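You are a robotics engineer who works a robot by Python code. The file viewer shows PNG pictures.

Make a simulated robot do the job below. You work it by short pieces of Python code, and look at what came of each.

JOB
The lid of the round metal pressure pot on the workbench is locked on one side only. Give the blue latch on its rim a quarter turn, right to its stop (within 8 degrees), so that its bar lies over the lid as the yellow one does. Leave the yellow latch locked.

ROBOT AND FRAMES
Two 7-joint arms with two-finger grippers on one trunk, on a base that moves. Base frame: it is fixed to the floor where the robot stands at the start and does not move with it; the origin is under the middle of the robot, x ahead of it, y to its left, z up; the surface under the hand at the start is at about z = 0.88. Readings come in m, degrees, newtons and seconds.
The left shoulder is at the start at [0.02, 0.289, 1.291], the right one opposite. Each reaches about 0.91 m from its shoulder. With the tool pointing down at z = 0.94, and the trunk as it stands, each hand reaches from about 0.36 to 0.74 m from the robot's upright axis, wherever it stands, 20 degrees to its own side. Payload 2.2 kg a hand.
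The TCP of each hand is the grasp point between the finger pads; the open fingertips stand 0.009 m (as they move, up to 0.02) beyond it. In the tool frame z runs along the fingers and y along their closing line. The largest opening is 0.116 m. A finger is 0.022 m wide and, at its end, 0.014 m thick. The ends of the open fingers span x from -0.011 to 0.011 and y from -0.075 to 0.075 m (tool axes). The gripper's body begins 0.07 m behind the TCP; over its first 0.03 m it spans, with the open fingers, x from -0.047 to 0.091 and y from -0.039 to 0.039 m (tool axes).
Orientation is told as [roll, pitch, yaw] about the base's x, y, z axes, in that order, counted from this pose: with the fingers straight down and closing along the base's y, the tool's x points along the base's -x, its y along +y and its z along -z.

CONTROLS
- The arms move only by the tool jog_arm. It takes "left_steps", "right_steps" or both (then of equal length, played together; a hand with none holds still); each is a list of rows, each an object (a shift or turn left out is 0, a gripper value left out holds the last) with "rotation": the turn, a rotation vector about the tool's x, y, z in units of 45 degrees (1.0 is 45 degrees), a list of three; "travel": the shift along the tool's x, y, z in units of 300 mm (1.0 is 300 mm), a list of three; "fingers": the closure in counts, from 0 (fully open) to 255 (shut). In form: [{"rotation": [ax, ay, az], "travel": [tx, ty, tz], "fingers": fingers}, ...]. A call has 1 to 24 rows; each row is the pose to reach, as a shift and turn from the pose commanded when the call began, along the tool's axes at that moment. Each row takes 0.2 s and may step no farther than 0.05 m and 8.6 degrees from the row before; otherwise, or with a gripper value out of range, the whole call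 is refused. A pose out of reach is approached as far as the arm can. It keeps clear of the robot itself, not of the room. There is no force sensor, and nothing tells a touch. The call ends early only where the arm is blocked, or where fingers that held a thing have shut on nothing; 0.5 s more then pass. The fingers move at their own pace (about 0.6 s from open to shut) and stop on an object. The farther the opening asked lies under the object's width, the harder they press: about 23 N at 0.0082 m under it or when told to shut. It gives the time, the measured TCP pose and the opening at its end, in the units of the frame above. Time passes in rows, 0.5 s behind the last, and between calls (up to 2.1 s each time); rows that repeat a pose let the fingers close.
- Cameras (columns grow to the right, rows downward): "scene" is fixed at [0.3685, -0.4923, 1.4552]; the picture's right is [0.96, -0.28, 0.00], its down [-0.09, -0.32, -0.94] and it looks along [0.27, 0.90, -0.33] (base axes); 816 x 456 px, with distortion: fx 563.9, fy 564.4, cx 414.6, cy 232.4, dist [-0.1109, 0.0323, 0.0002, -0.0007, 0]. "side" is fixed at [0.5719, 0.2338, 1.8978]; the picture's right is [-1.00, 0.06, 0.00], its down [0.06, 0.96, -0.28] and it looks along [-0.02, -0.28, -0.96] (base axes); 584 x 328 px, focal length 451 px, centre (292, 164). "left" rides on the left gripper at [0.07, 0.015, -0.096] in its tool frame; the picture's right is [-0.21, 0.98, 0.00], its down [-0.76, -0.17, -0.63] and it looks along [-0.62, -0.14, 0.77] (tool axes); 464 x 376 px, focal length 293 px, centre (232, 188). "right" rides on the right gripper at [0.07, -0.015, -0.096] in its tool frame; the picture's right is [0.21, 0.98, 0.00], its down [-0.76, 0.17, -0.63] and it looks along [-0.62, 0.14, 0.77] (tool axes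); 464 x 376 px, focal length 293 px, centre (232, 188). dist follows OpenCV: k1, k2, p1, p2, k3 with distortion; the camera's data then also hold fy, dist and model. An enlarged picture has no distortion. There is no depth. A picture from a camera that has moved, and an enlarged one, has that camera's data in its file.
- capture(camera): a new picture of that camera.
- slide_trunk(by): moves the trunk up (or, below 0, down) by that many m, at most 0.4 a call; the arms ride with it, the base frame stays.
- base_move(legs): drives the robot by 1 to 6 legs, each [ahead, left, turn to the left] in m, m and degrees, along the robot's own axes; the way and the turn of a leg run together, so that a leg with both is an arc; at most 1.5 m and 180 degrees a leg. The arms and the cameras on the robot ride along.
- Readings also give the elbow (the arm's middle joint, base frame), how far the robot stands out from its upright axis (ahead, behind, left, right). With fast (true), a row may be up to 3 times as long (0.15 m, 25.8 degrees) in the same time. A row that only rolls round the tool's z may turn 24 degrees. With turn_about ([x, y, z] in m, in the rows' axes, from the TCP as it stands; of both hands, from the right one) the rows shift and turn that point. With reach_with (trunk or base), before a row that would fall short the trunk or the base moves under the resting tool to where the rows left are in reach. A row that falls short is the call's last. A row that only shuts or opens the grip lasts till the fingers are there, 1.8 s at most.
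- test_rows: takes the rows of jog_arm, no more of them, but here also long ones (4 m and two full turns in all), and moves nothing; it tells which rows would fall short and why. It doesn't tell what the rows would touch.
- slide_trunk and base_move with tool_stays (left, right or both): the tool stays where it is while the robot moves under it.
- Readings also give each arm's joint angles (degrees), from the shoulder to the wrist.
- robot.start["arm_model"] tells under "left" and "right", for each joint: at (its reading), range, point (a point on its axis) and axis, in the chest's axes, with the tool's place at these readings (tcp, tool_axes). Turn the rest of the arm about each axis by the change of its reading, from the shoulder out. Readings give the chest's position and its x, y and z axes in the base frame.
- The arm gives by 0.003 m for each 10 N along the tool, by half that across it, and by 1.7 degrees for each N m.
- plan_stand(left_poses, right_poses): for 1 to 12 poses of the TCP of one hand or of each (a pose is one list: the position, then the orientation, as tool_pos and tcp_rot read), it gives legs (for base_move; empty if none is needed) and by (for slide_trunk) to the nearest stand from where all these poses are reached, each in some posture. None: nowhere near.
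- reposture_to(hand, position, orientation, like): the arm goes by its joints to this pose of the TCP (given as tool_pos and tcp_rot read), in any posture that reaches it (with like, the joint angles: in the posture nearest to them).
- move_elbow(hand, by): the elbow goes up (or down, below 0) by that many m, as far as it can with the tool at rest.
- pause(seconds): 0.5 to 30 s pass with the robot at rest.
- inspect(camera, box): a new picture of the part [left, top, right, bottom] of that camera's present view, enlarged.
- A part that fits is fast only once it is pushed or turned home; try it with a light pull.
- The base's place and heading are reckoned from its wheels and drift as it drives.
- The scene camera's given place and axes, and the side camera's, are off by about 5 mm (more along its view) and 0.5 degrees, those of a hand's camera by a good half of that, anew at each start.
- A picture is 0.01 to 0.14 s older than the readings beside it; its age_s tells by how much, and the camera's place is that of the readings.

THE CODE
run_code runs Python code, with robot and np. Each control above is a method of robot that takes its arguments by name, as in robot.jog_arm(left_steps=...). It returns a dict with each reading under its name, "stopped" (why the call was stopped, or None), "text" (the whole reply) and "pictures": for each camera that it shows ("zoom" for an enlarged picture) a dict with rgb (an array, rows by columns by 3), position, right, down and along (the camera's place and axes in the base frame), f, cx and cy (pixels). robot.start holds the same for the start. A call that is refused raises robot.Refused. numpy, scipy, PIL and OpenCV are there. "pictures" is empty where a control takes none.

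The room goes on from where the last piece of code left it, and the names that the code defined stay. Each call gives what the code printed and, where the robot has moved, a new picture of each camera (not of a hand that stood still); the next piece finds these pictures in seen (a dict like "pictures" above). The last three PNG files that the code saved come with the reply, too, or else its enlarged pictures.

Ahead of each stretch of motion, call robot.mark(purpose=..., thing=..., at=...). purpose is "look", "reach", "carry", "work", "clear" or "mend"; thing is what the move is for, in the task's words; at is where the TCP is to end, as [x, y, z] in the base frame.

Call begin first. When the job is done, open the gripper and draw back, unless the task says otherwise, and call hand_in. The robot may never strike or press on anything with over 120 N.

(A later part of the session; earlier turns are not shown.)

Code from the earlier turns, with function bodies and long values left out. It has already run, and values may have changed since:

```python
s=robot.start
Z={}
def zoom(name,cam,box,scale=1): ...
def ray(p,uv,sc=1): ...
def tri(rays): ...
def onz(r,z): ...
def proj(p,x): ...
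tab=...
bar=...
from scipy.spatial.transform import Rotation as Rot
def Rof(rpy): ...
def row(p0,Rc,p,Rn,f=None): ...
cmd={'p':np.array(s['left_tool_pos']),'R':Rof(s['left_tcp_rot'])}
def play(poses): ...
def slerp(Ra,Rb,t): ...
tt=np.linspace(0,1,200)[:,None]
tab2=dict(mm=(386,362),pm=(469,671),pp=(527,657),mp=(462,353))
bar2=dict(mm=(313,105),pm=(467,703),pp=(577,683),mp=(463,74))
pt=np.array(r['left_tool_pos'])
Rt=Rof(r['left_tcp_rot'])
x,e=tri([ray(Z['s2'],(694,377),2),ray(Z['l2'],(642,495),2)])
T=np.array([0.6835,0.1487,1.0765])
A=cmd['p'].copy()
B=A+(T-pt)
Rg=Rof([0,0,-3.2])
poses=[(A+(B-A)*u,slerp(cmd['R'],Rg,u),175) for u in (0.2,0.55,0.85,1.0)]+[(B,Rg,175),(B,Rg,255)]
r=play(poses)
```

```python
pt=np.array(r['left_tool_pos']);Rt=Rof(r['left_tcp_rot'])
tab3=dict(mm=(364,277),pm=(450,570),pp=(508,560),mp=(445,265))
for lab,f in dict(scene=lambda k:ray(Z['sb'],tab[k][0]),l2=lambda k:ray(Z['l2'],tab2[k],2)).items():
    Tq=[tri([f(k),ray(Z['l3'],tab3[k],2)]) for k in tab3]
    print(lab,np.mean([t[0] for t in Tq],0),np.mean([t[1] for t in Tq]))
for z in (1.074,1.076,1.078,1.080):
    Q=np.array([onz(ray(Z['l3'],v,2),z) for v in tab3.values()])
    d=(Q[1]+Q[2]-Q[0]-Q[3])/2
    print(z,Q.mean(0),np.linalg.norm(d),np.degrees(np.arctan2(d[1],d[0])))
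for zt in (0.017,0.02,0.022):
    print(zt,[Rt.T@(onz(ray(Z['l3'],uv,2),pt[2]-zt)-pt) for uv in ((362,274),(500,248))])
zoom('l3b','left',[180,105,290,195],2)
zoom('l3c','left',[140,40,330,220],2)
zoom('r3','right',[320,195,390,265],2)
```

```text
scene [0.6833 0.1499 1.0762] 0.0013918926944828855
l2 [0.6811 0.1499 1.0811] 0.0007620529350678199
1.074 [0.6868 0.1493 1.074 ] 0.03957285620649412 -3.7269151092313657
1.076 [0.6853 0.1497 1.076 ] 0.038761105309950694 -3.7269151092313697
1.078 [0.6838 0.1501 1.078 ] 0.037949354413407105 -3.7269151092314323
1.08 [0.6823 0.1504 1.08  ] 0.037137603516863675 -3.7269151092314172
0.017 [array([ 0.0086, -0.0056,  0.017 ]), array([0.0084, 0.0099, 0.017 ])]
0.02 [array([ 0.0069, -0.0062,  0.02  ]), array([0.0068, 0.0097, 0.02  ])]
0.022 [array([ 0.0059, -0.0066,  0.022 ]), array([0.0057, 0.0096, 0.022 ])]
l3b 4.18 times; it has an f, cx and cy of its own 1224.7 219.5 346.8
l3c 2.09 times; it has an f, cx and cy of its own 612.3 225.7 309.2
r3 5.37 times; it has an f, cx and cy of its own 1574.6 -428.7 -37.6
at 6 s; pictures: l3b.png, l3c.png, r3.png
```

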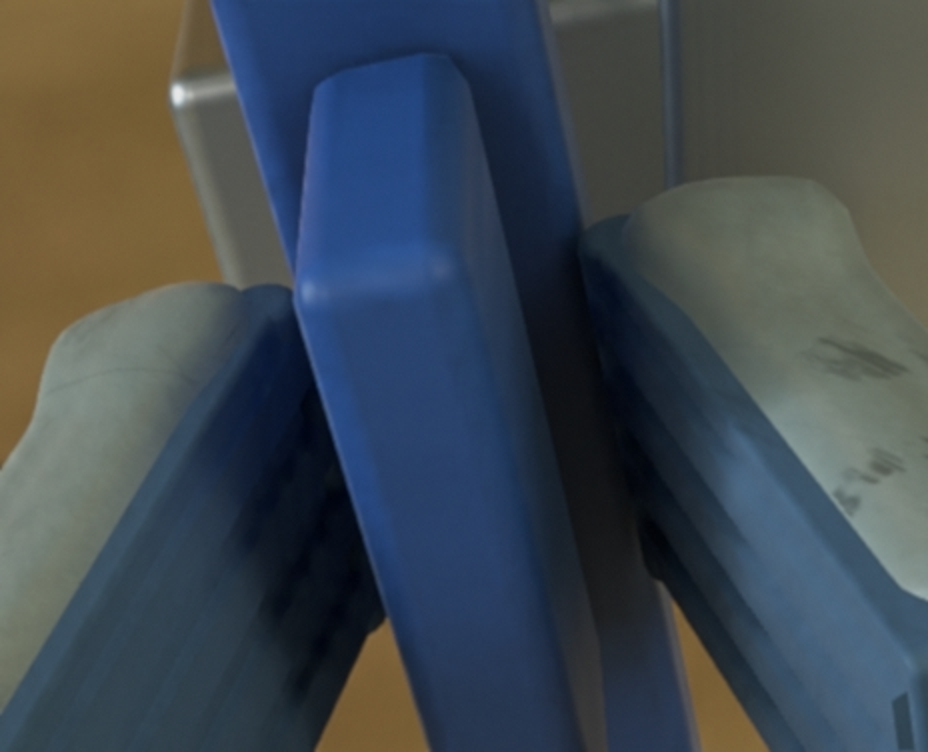

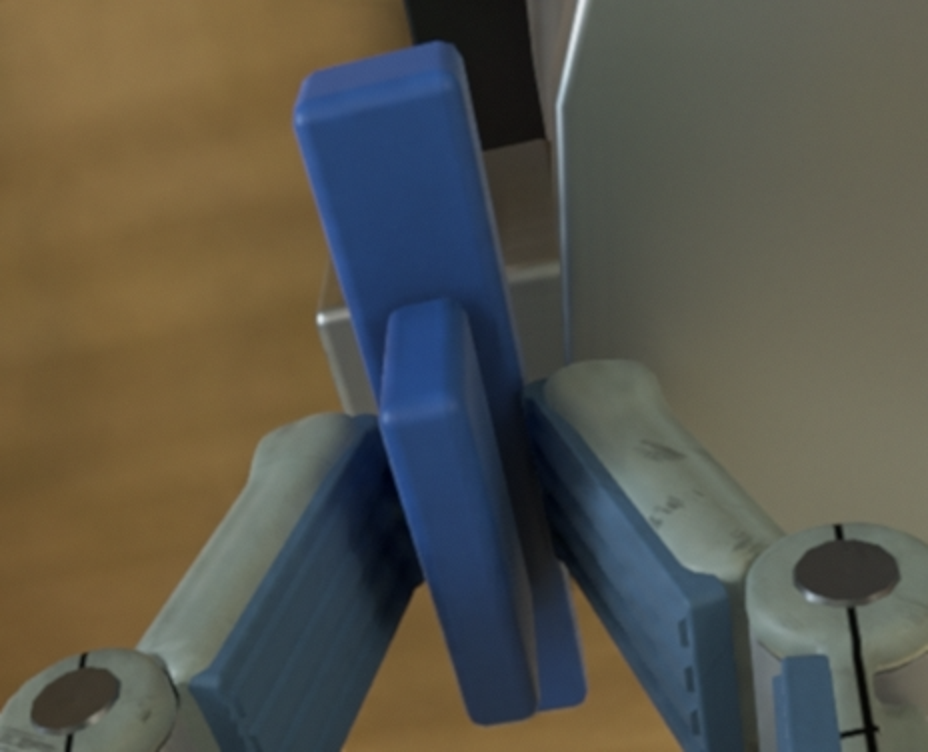

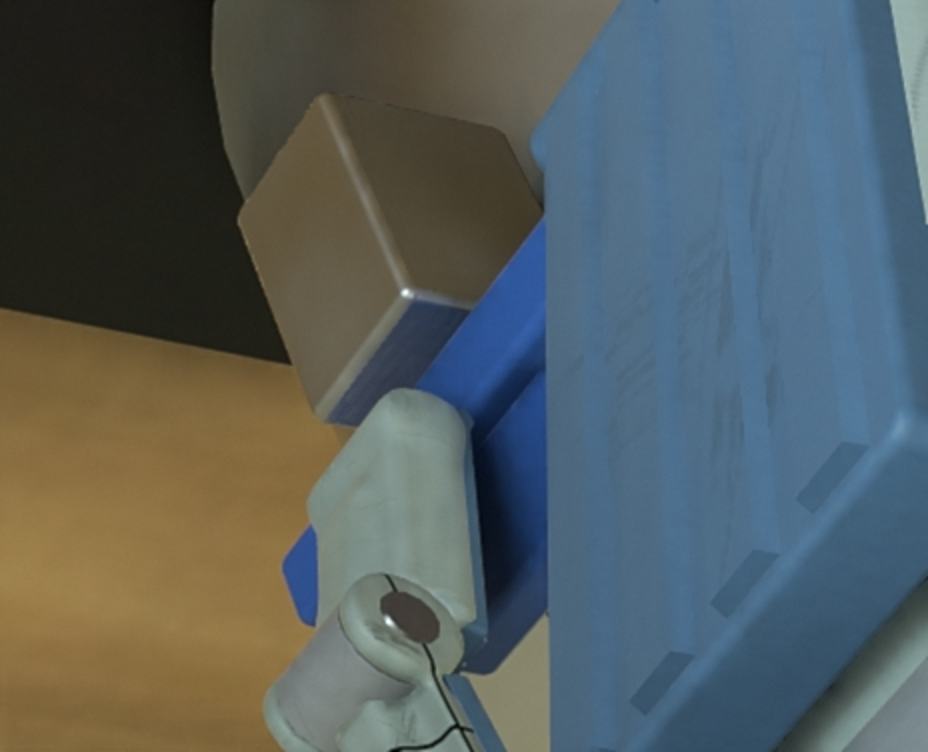

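```python
def toolcam(p):
    q=dict(p);R_=Rof(s['left_tcp_rot']);c=s['pictures']['left']
    q['position']=np.array([0.07,0.015,-0.096])
    q['right']=np.array([-0.2136,0.9769,0]);q['down']=np.array([-0.757,-0.1652,-0.6322]);q['along']=np.array([-0.6175,-0.1356,0.7748])
    return q
q=toolcam(Z['l3c'])
for zt in (0.016,0.018,0.02,0.022):
    print(zt,[onz(ray(q,uv,2),zt)[:2] for uv in ((291,118),(462,80),(588,702),(526,388),(563,562),(380,418),(420,585))])
q=toolcam(Z['l2'])
for zt in (0.016,0.018,0.02):
    print(zt,[onz(ray(q,uv,2),zt)[:2] for uv in ((260,569),(642,495),(672,695))])
```

```text
0.016 [array([ 0.0396, -0.0063]), array([0.0395, 0.0092]), array([-0.0361,  0.0092]), array([0.0088, 0.0094]), array([-0.0139,  0.0096]), array([ 0.0086, -0.0061]), array([-0.0136, -0.0071])]
0.018 [array([ 0.0391, -0.0066]), array([0.039 , 0.0091]), array([-0.038 ,  0.0091]), array([0.0077, 0.0093]), array([-0.0154,  0.0095]), array([ 0.0075, -0.0065]), array([-0.0151, -0.0075])]
0.02 [array([ 0.0385, -0.007 ]), array([0.0384, 0.009 ]), array([-0.0399,  0.009 ]), array([0.0067, 0.0092]), array([-0.0169,  0.0094]), array([ 0.0064, -0.0069]), array([-0.0166, -0.0079])]
0.022 [array([ 0.038 , -0.0074]), array([0.0379, 0.0089]), array([-0.0418,  0.0089]), array([0.0056, 0.0091]), array([-0.0184,  0.0093]), array([ 0.0054, -0.0072]), array([-0.0181, -0.0083])]
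0.016 [array([ 0.0096, -0.0158]), array([0.0096, 0.0188]), array([-0.0122,  0.0189])]
0.018 [array([ 0.0085, -0.0163]), array([0.0085, 0.0189]), array([-0.0137,  0.019 ])]
0.02 [array([ 0.0074, -0.0169]), array([0.0074, 0.019 ]), array([-0.0151,  0.019 ])]
at 6 s; pictures: none, as the robot has not moved
```

```python
P0=cmd['p'].copy();Rg=cmd['R'].copy()
AX=P0+Rg@np.array([0.0033,0,0])
def turnpose(a,f=255):
    Rz=Rot.from_euler('z',a,degrees=True).as_matrix()
    return (AX+Rz@(P0-AX),Rz@Rg,f)
robot.mark(purpose='work',thing='blue latch',at=list(map(float,turnpose(-90)[0])))
r=play([turnpose(-2.5),turnpose(-5.5)])
zoom('l4','left',[140,40,330,220],2)
zoom('s4','scene',[450,280,550,380],2)
```

```text
None
time: 7.0
left_tool_pos: [0.6834, 0.1483, 1.0755]
left_tcp_rot: [0.2, -0.1, -7.1]
left_finger_gap: 0.0164
left_joint angles: [111.3, -14.8, -4.8, 44.3, 10.6, -66.7, 0.7]
left_elbow: [0.3595, 0.1962, 1.3909]
right_tool_pos: [0.4654, -0.0859, 1.2547]
right_tcp_rot: [-0.1, 0.1, -0.1]
right_finger_gap: 0.1145
right_joint angles: [152.9, -0.9, 32.3, 96.2, -15.6, -60.8, 37.4]
right_elbow: [0.211, -0.264, 1.6046]
left joints allow a turn about the tool's z of: [190.0, -130.0]
trunk travel left (down, up): [-0.434, 0.056]
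robot x, y, heading: [-0.0003, -0.0006, -0.1]
stands out: [0.732, 0.274, 0.359, 0.355]
chest position: [0.0062, 0.0013, 1.2894]
chest axes: [[1.0, 0.0, -0.0049], [0.0, 1.0, -0.0003], [0.0049, 0.0003, 1.0]]
l4 2.09 times; it has an f, cx and cy of its own 612.3 225.7 309.2
s4 4.44 times; it has an f, cx and cy of its own 2504.3 24.2 -211.5
at 7 s; pictures: scene, left, side, l4.png, s4.png
```

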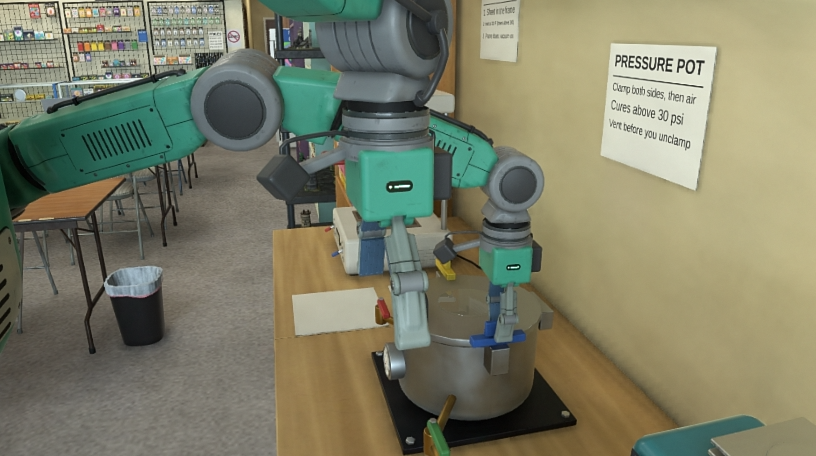

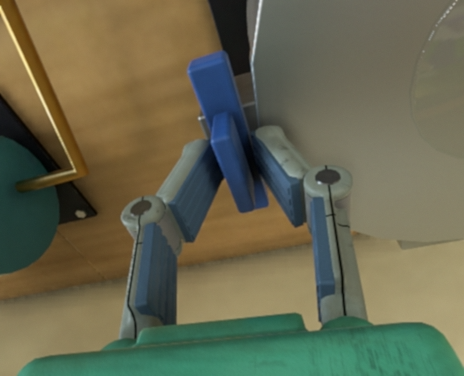

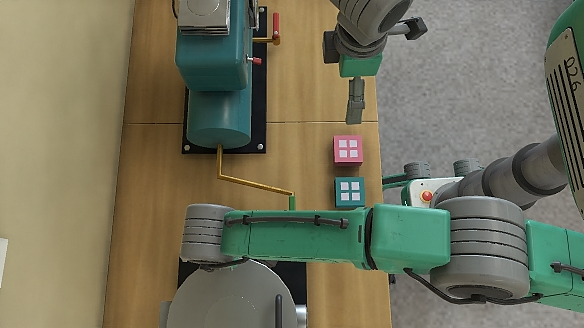

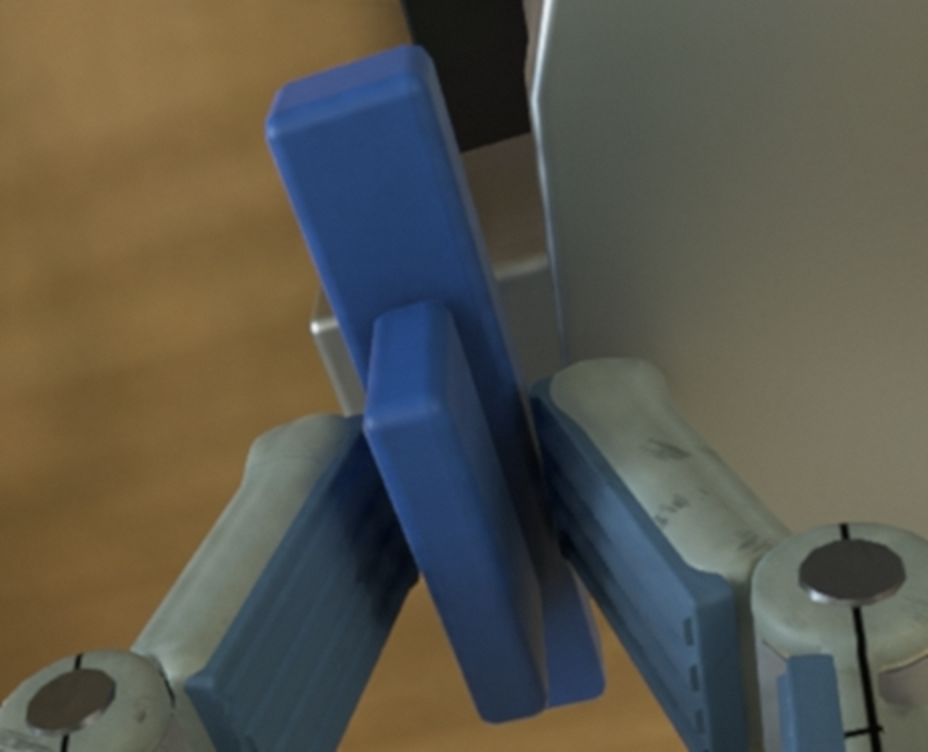

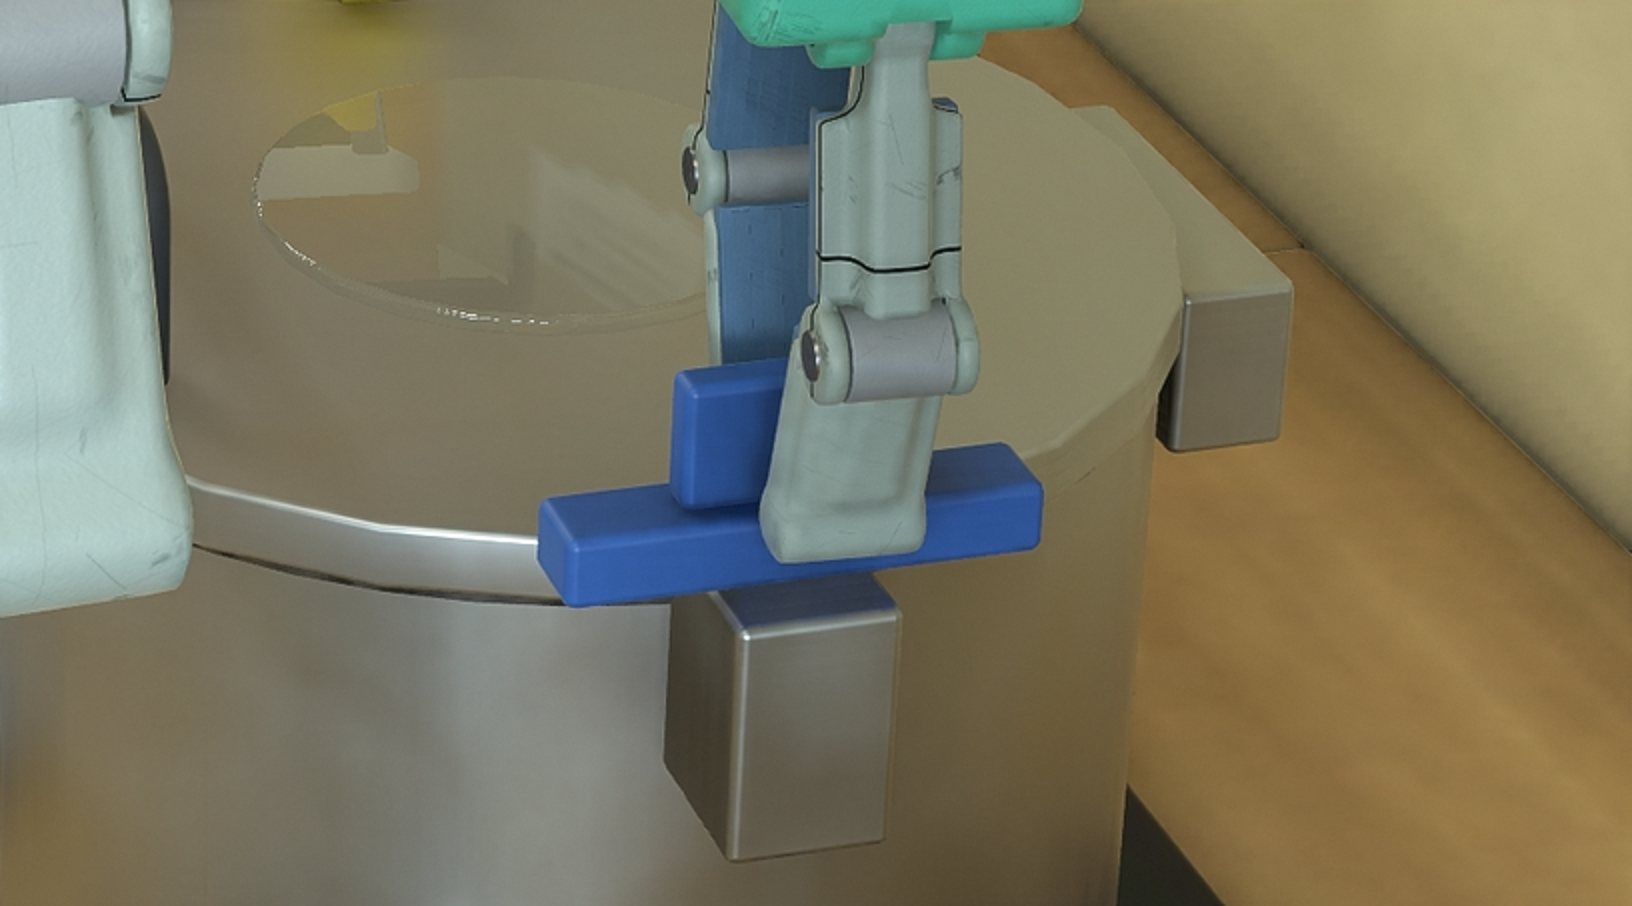

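```python
robot.mark(purpose='work',thing='blue latch',at=list(map(float,turnpose(90)[0])))
r=play([turnpose(-1.5),turnpose(3),turnpose(7)])
zoom('l5','left',[140,40,330,220],2)
zoom('s5','scene',[450,280,550,380],2)
```

```text
None
time: 7.9
left_tool_pos: [0.6837, 0.1487, 1.0755]
left_tcp_rot: [0.2, 0.1, 3.3]
left_finger_gap: 0.0149
left_joint angles: [111.2, -15.4, -6.4, 44.0, 12.4, -67.1, 10.7]
left_elbow: [0.3599, 0.1949, 1.387]
right_tool_pos: [0.4666, -0.0851, 1.2553]
right_tcp_rot: [-0.1, 0.1, -0.1]
right_finger_gap: 0.1145
right_joint angles: [152.9, -0.9, 32.3, 96.3, -15.6, -60.8, 37.4]
right_elbow: [0.211, -0.264, 1.6046]
left joints allow a turn about the tool's z of: [200.0, -130.0]
trunk travel left (down, up): [-0.434, 0.056]
robot x, y, heading: [-0.0003, -0.0006, -0.1]
stands out: [0.732, 0.274, 0.36, 0.354]
chest position: [0.0069, 0.0012, 1.29]
chest axes: [[1.0, 0.0, -0.005], [0.0, 1.0, -0.0006], [0.005, 0.0006, 1.0]]
l5 2.09 times; it has an f, cx and cy of its own 612.3 225.7 309.2
s5 4.44 times; it has an f, cx and cy of its own 2504.3 24.2 -211.5
at 8 s; pictures: scene, left, side, l5.png, s5.png
```

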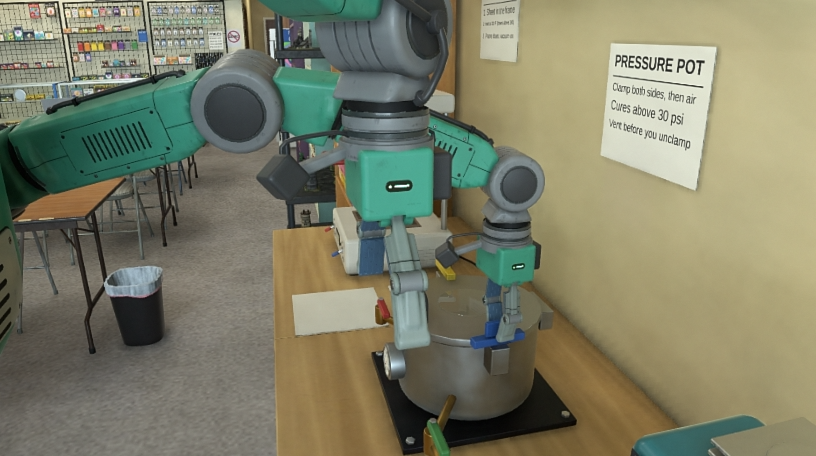

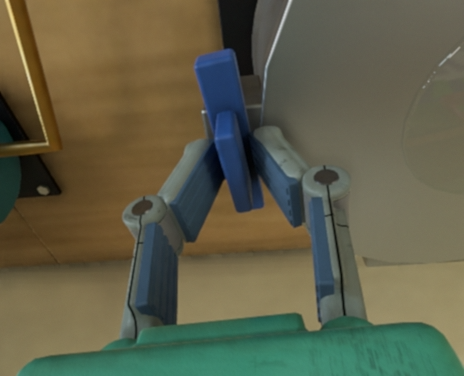

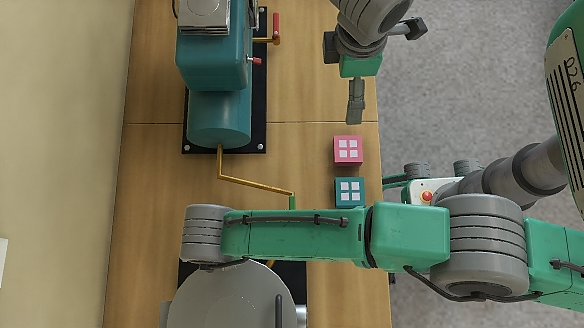

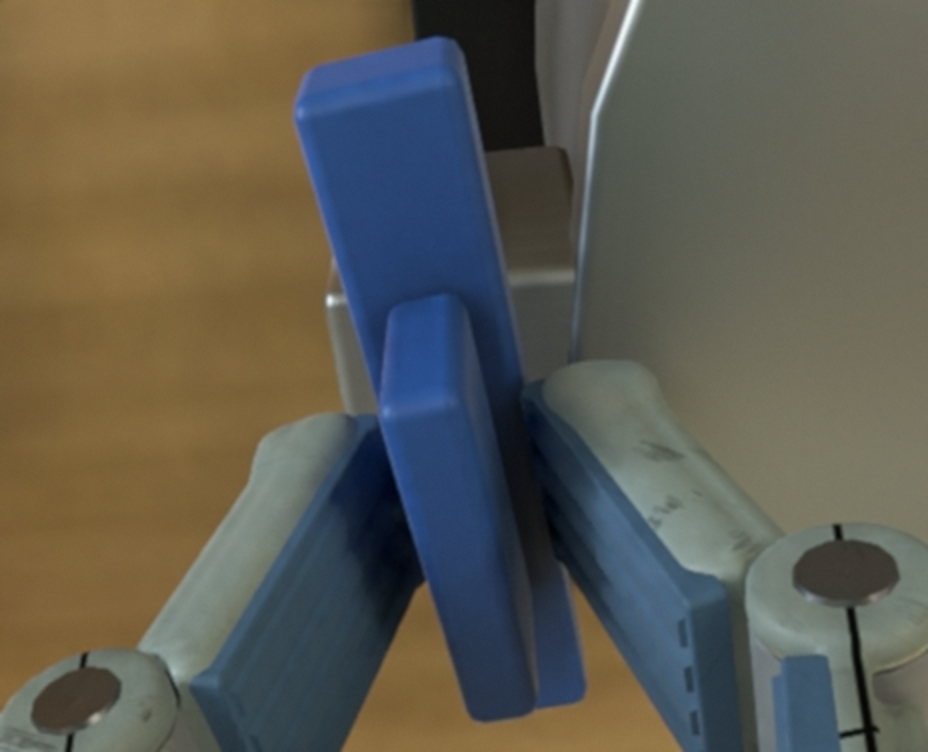

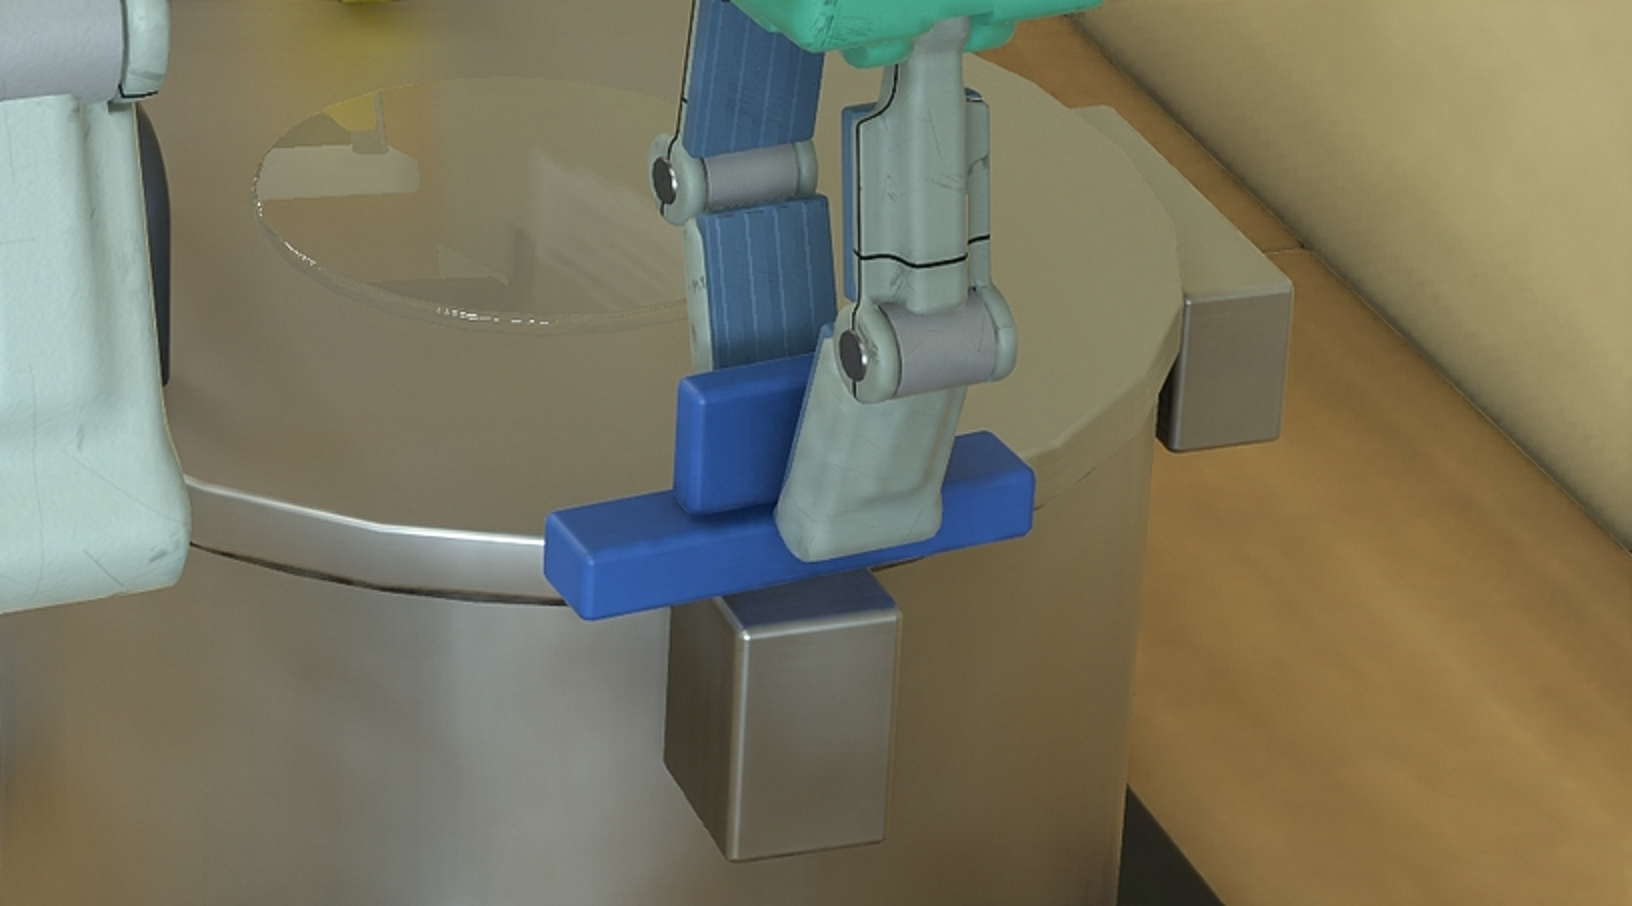

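```python
angs=[11,18,26,34,42,50,58,66,74,81,86,89.5,91.5]
r=play([turnpose(a) for a in angs])
zoom('l6','left',[140,40,330,220],2)
zoom('s6','scene',[420,240,560,385],2)
```

```text
None
time: 10.9
left_tool_pos: [0.6812, 0.1528, 1.0756]
left_tcp_rot: [0.0, -0.2, 87.3]
left_finger_gap: 0.0147
left_joint angles: [111.7, -17.8, -12.2, 46.0, 19.1, -66.7, 91.7]
left_elbow: [0.3571, 0.1837, 1.3957]
right_tool_pos: [0.4667, -0.0848, 1.2555]
right_tcp_rot: [-0.1, 0.1, -0.1]
right_finger_gap: 0.1145
right_joint angles: [152.9, -0.9, 32.3, 96.2, -15.6, -60.8, 37.4]
right_elbow: [0.211, -0.264, 1.6046]
left joints allow a turn about the tool's z of: [290.0, -80.0]
trunk travel left (down, up): [-0.434, 0.056]
robot x, y, heading: [-0.0003, -0.0006, -0.1]
stands out: [0.724, 0.274, 0.361, 0.354]
chest position: [0.0068, 0.0012, 1.2903]
chest axes: [[1.0, 0.0001, -0.005], [-0.0001, 1.0, -0.0006], [0.005, 0.0006, 1.0]]
l6 2.09 times; it has an f, cx and cy of its own 612.3 225.7 309.2
s6 3.07 times; it has an f, cx and cy of its own 1733.4 172.5 -23.4
at 11 s; pictures: scene, left, side, l6.png, s6.png
```

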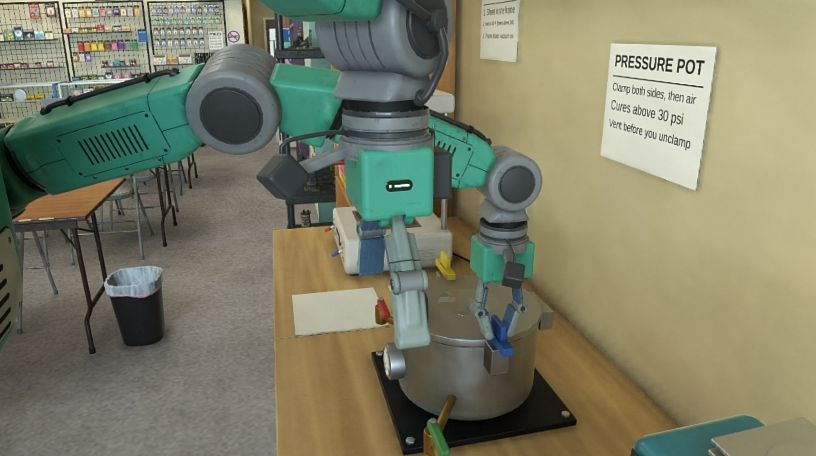

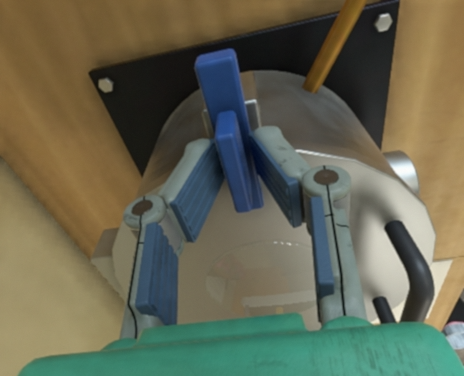

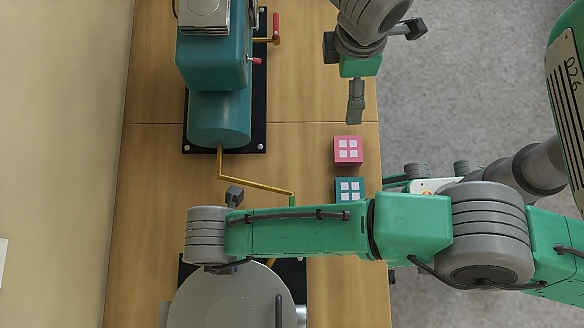

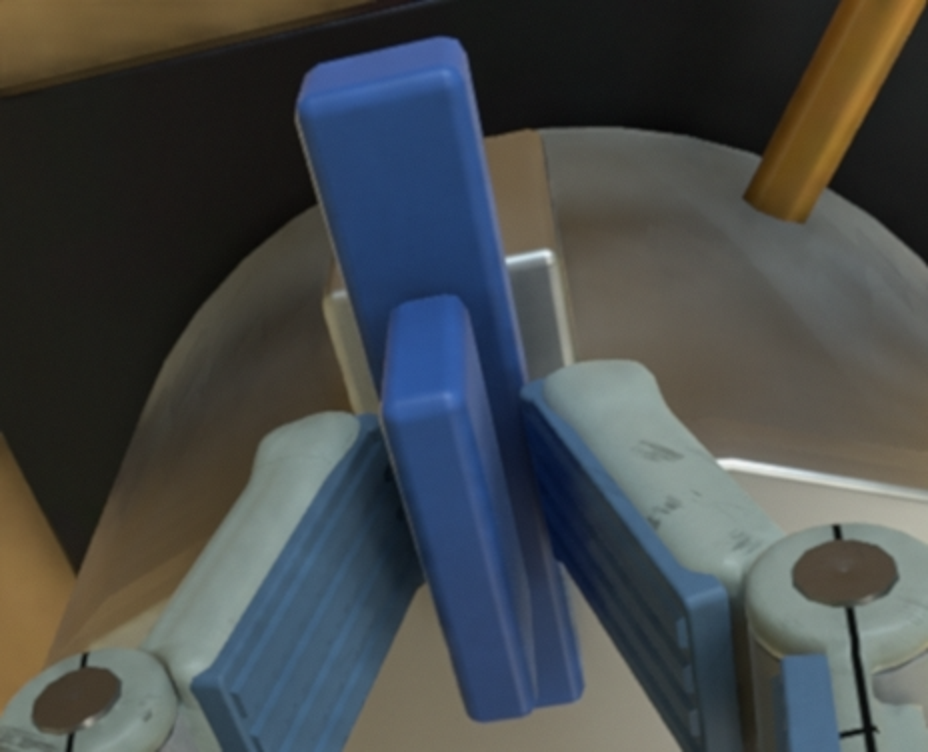

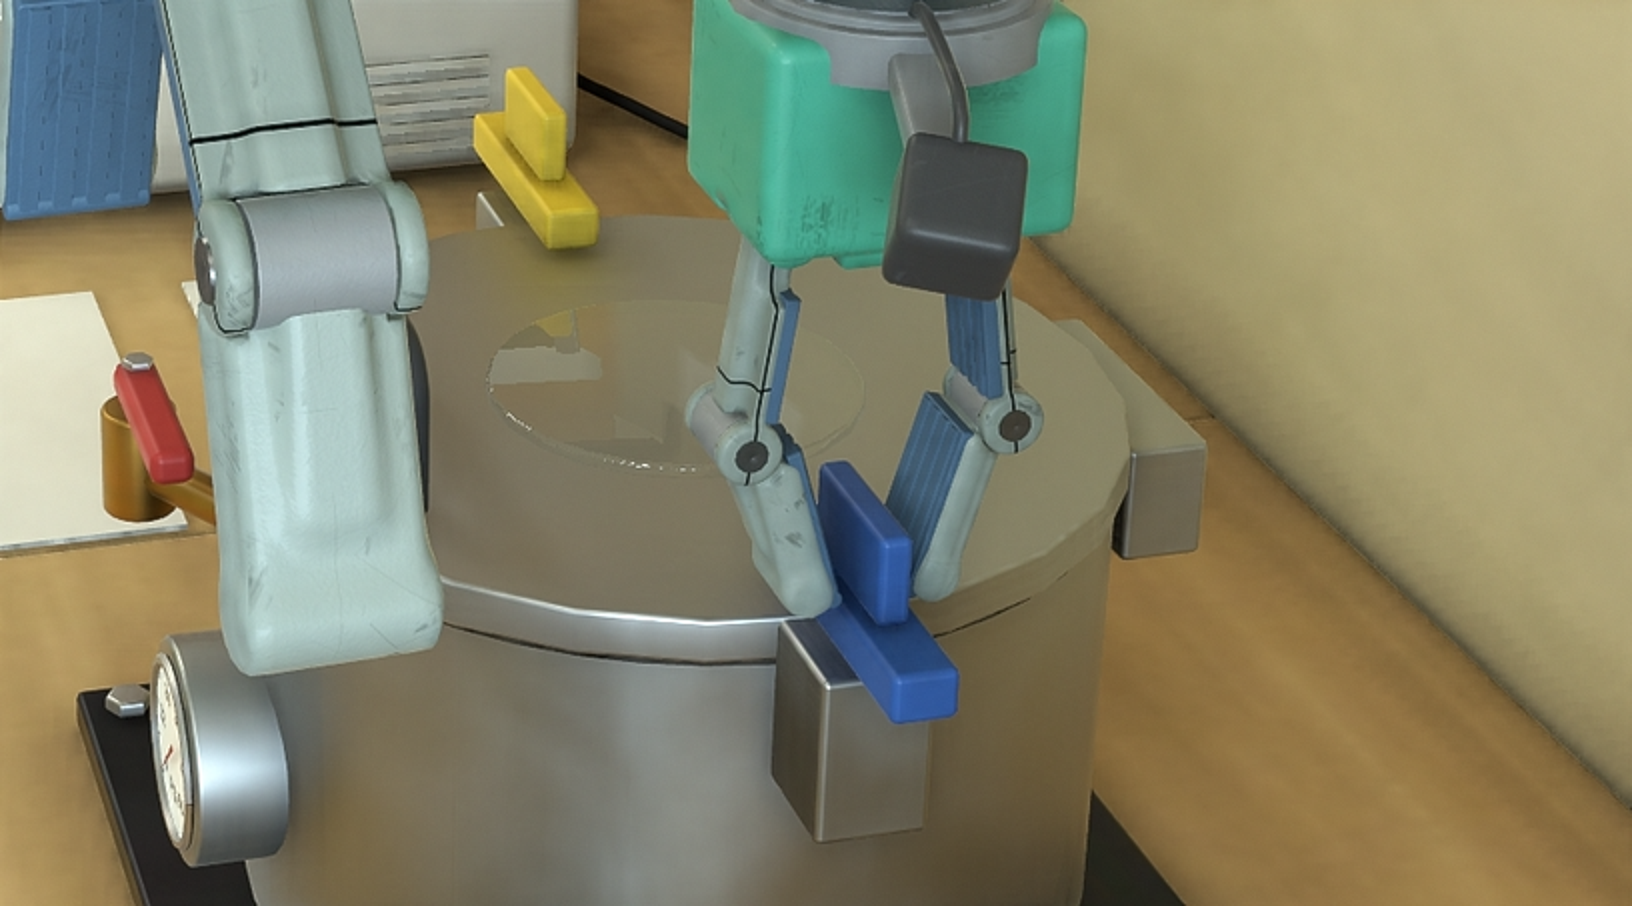

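```python
A=cmd['p'].copy();Rn=cmd['R'].copy()
B=np.array([0.56,0.24,1.23]);C=A+[0,0,0.13];A1=A+[0,0,0.03]
curve=np.vstack([np.linspace(A,A1,30)[:-1],(1-tt)**2*A1+2*tt*(1-tt)*C+tt**2*B])
L=np.r_[0,np.cumsum(np.linalg.norm(np.diff(curve,axis=0),axis=1))]
poses=[(A,Rn,160)];N=11
for i in range(1,N+1):
    u=i/N;u=u*u*(3-2*u)
    poses.append((np.array([np.interp(u*L[-1],L,curve[:,k]) for k in range(3)]),Rn,160*np.clip(1-(i-2)/5,0,1)))
robot.mark(purpose='clear',thing='blue latch',at=list(map(float,B)))
r=play(poses)
zoom('d7','side',[180,215,290,290],2)
zoom('s7','scene',[420,240,560,385],2)
```

```text
None
time: 14.6
left_tool_pos: [0.5589, 0.2379, 1.232]
left_tcp_rot: [-0.2, -0.3, 88.2]
left_finger_gap: 0.1147
left_joint angles: [146.9, -9.1, -2.3, 85.6, 9.8, -61.1, 86.8]
left_elbow: [0.2449, 0.2327, 1.5778]
right_tool_pos: [0.4664, -0.0851, 1.2556]
right_tcp_rot: [-0.1, 0.1, -0.1]
right_finger_gap: 0.1145
right_joint angles: [152.8, -0.9, 32.3, 96.0, -15.6, -60.9, 37.4]
right_elbow: [0.2101, -0.2643, 1.6035]
left joints allow a turn about the tool's z of: [300.0, -40.0]
trunk travel left (down, up): [-0.434, 0.056]
robot x, y, heading: [-0.0003, -0.0006, -0.1]
stands out: [0.635, 0.274, 0.355, 0.355]
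chest position: [0.0053, -0.0007, 1.2894]
chest axes: [[1.0, 0.0001, -0.0041], [-0.0001, 1.0, -0.0004], [0.0041, 0.0004, 1.0]]
d7 4.37 times; it has an f, cx and cy of its own 1970.6 541.3 -223.0
s7 3.07 times; it has an f, cx and cy of its own 1733.4 172.5 -23.4
at 15 s; pictures: scene, left, side, d7.png, s7.png
```

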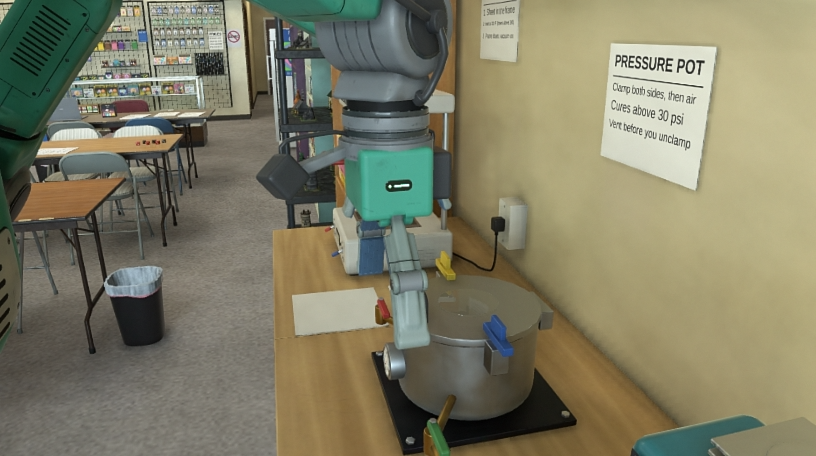

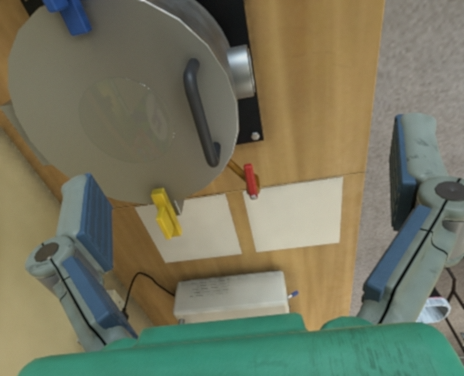

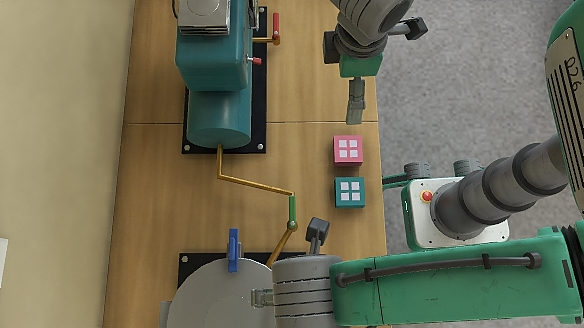

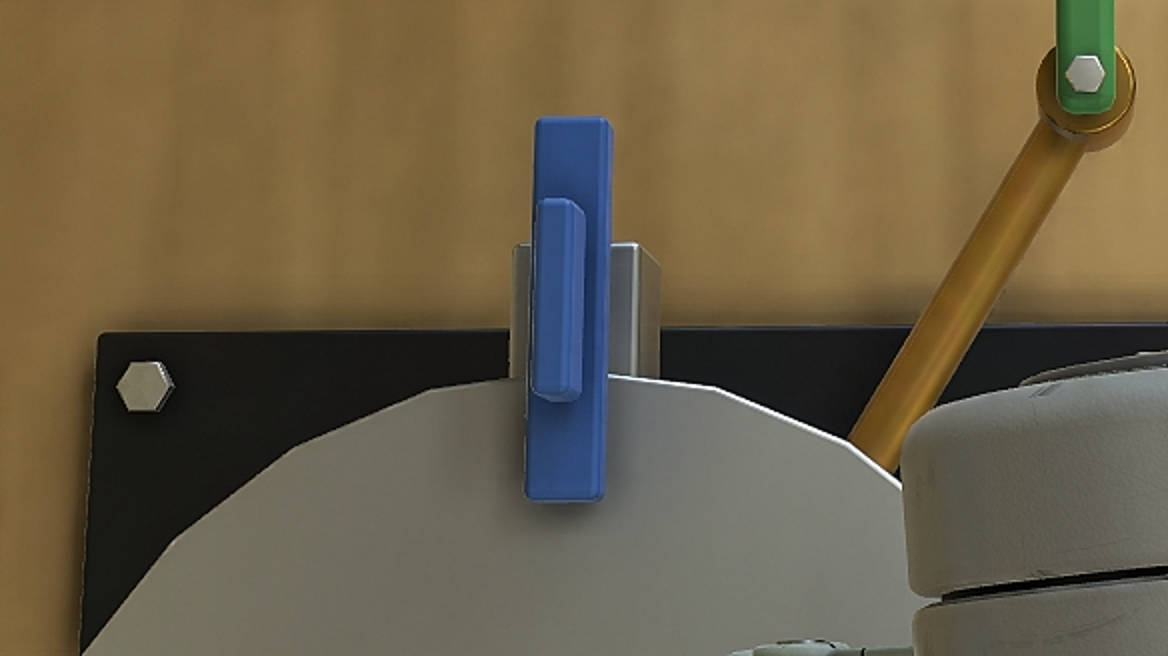

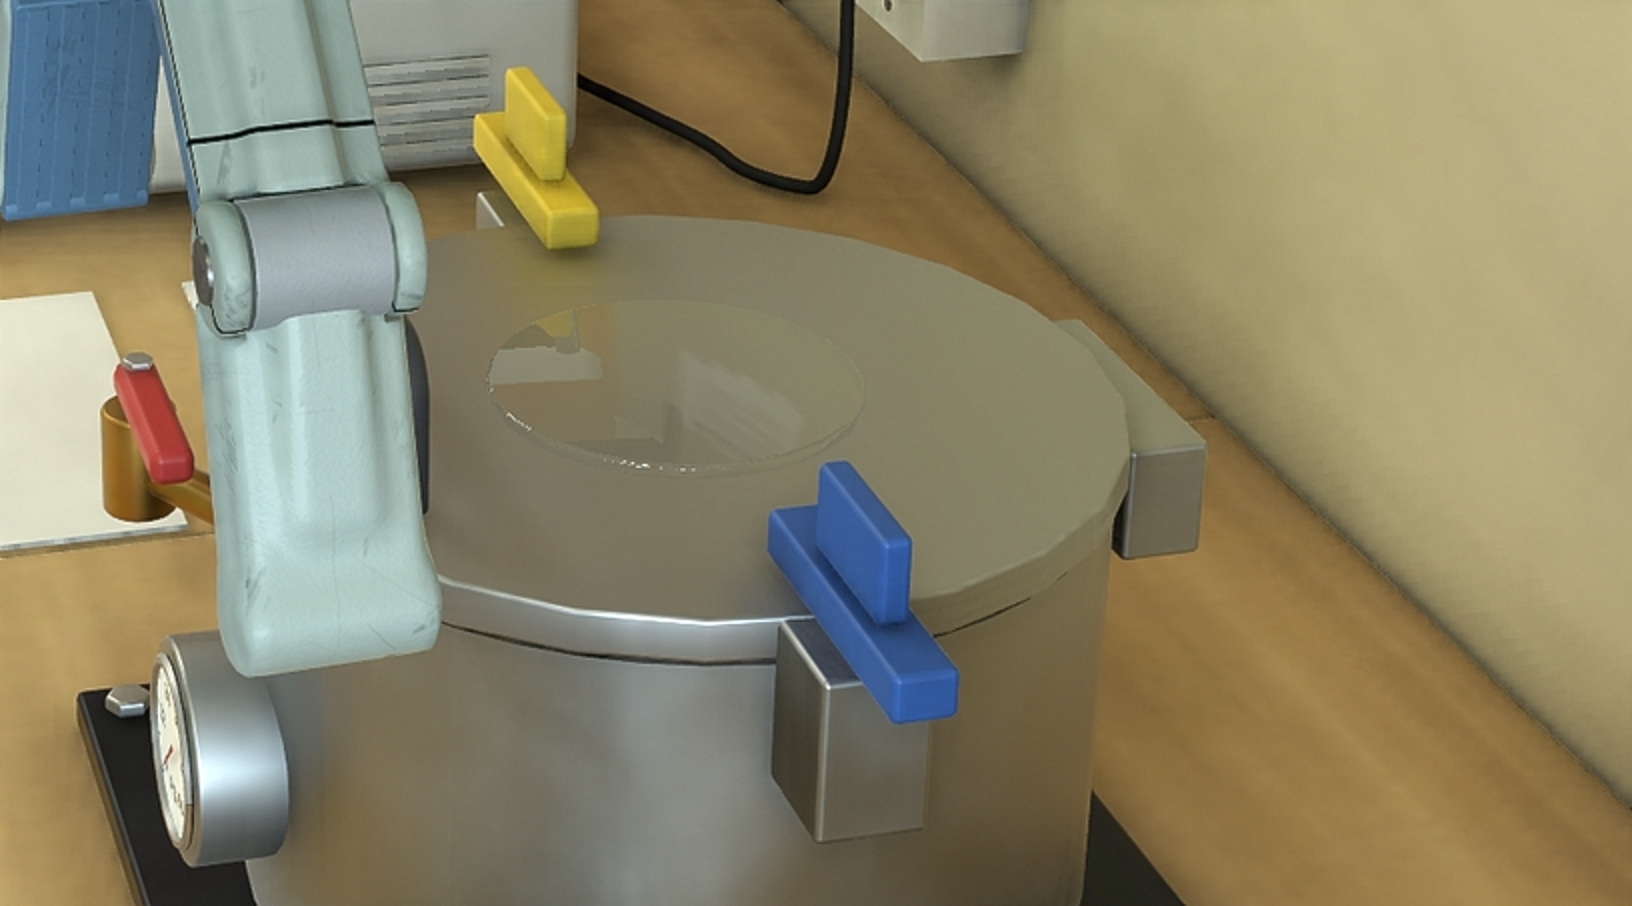

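```python
Q=np.array([onz(ray(Z['d7'],v,2),1.054) for v in ((535,117),(607,116),(524,499),(599,499))])
d=Q[2]+Q[3]-Q[0]-Q[1];a=np.degrees(np.arctan2(d[1],d[0]));print('bar heading',a,'turned',a+2.9,'centre',Q.mean(0))
```

```text
bar heading 87.17771418467757 turned 90.07771418467757 centre [0.6761 0.1499 1.054 ]
at 15 s; pictures: none, as the robot has not moved
```

Request:
hand_in()

```text
Handed in.
```

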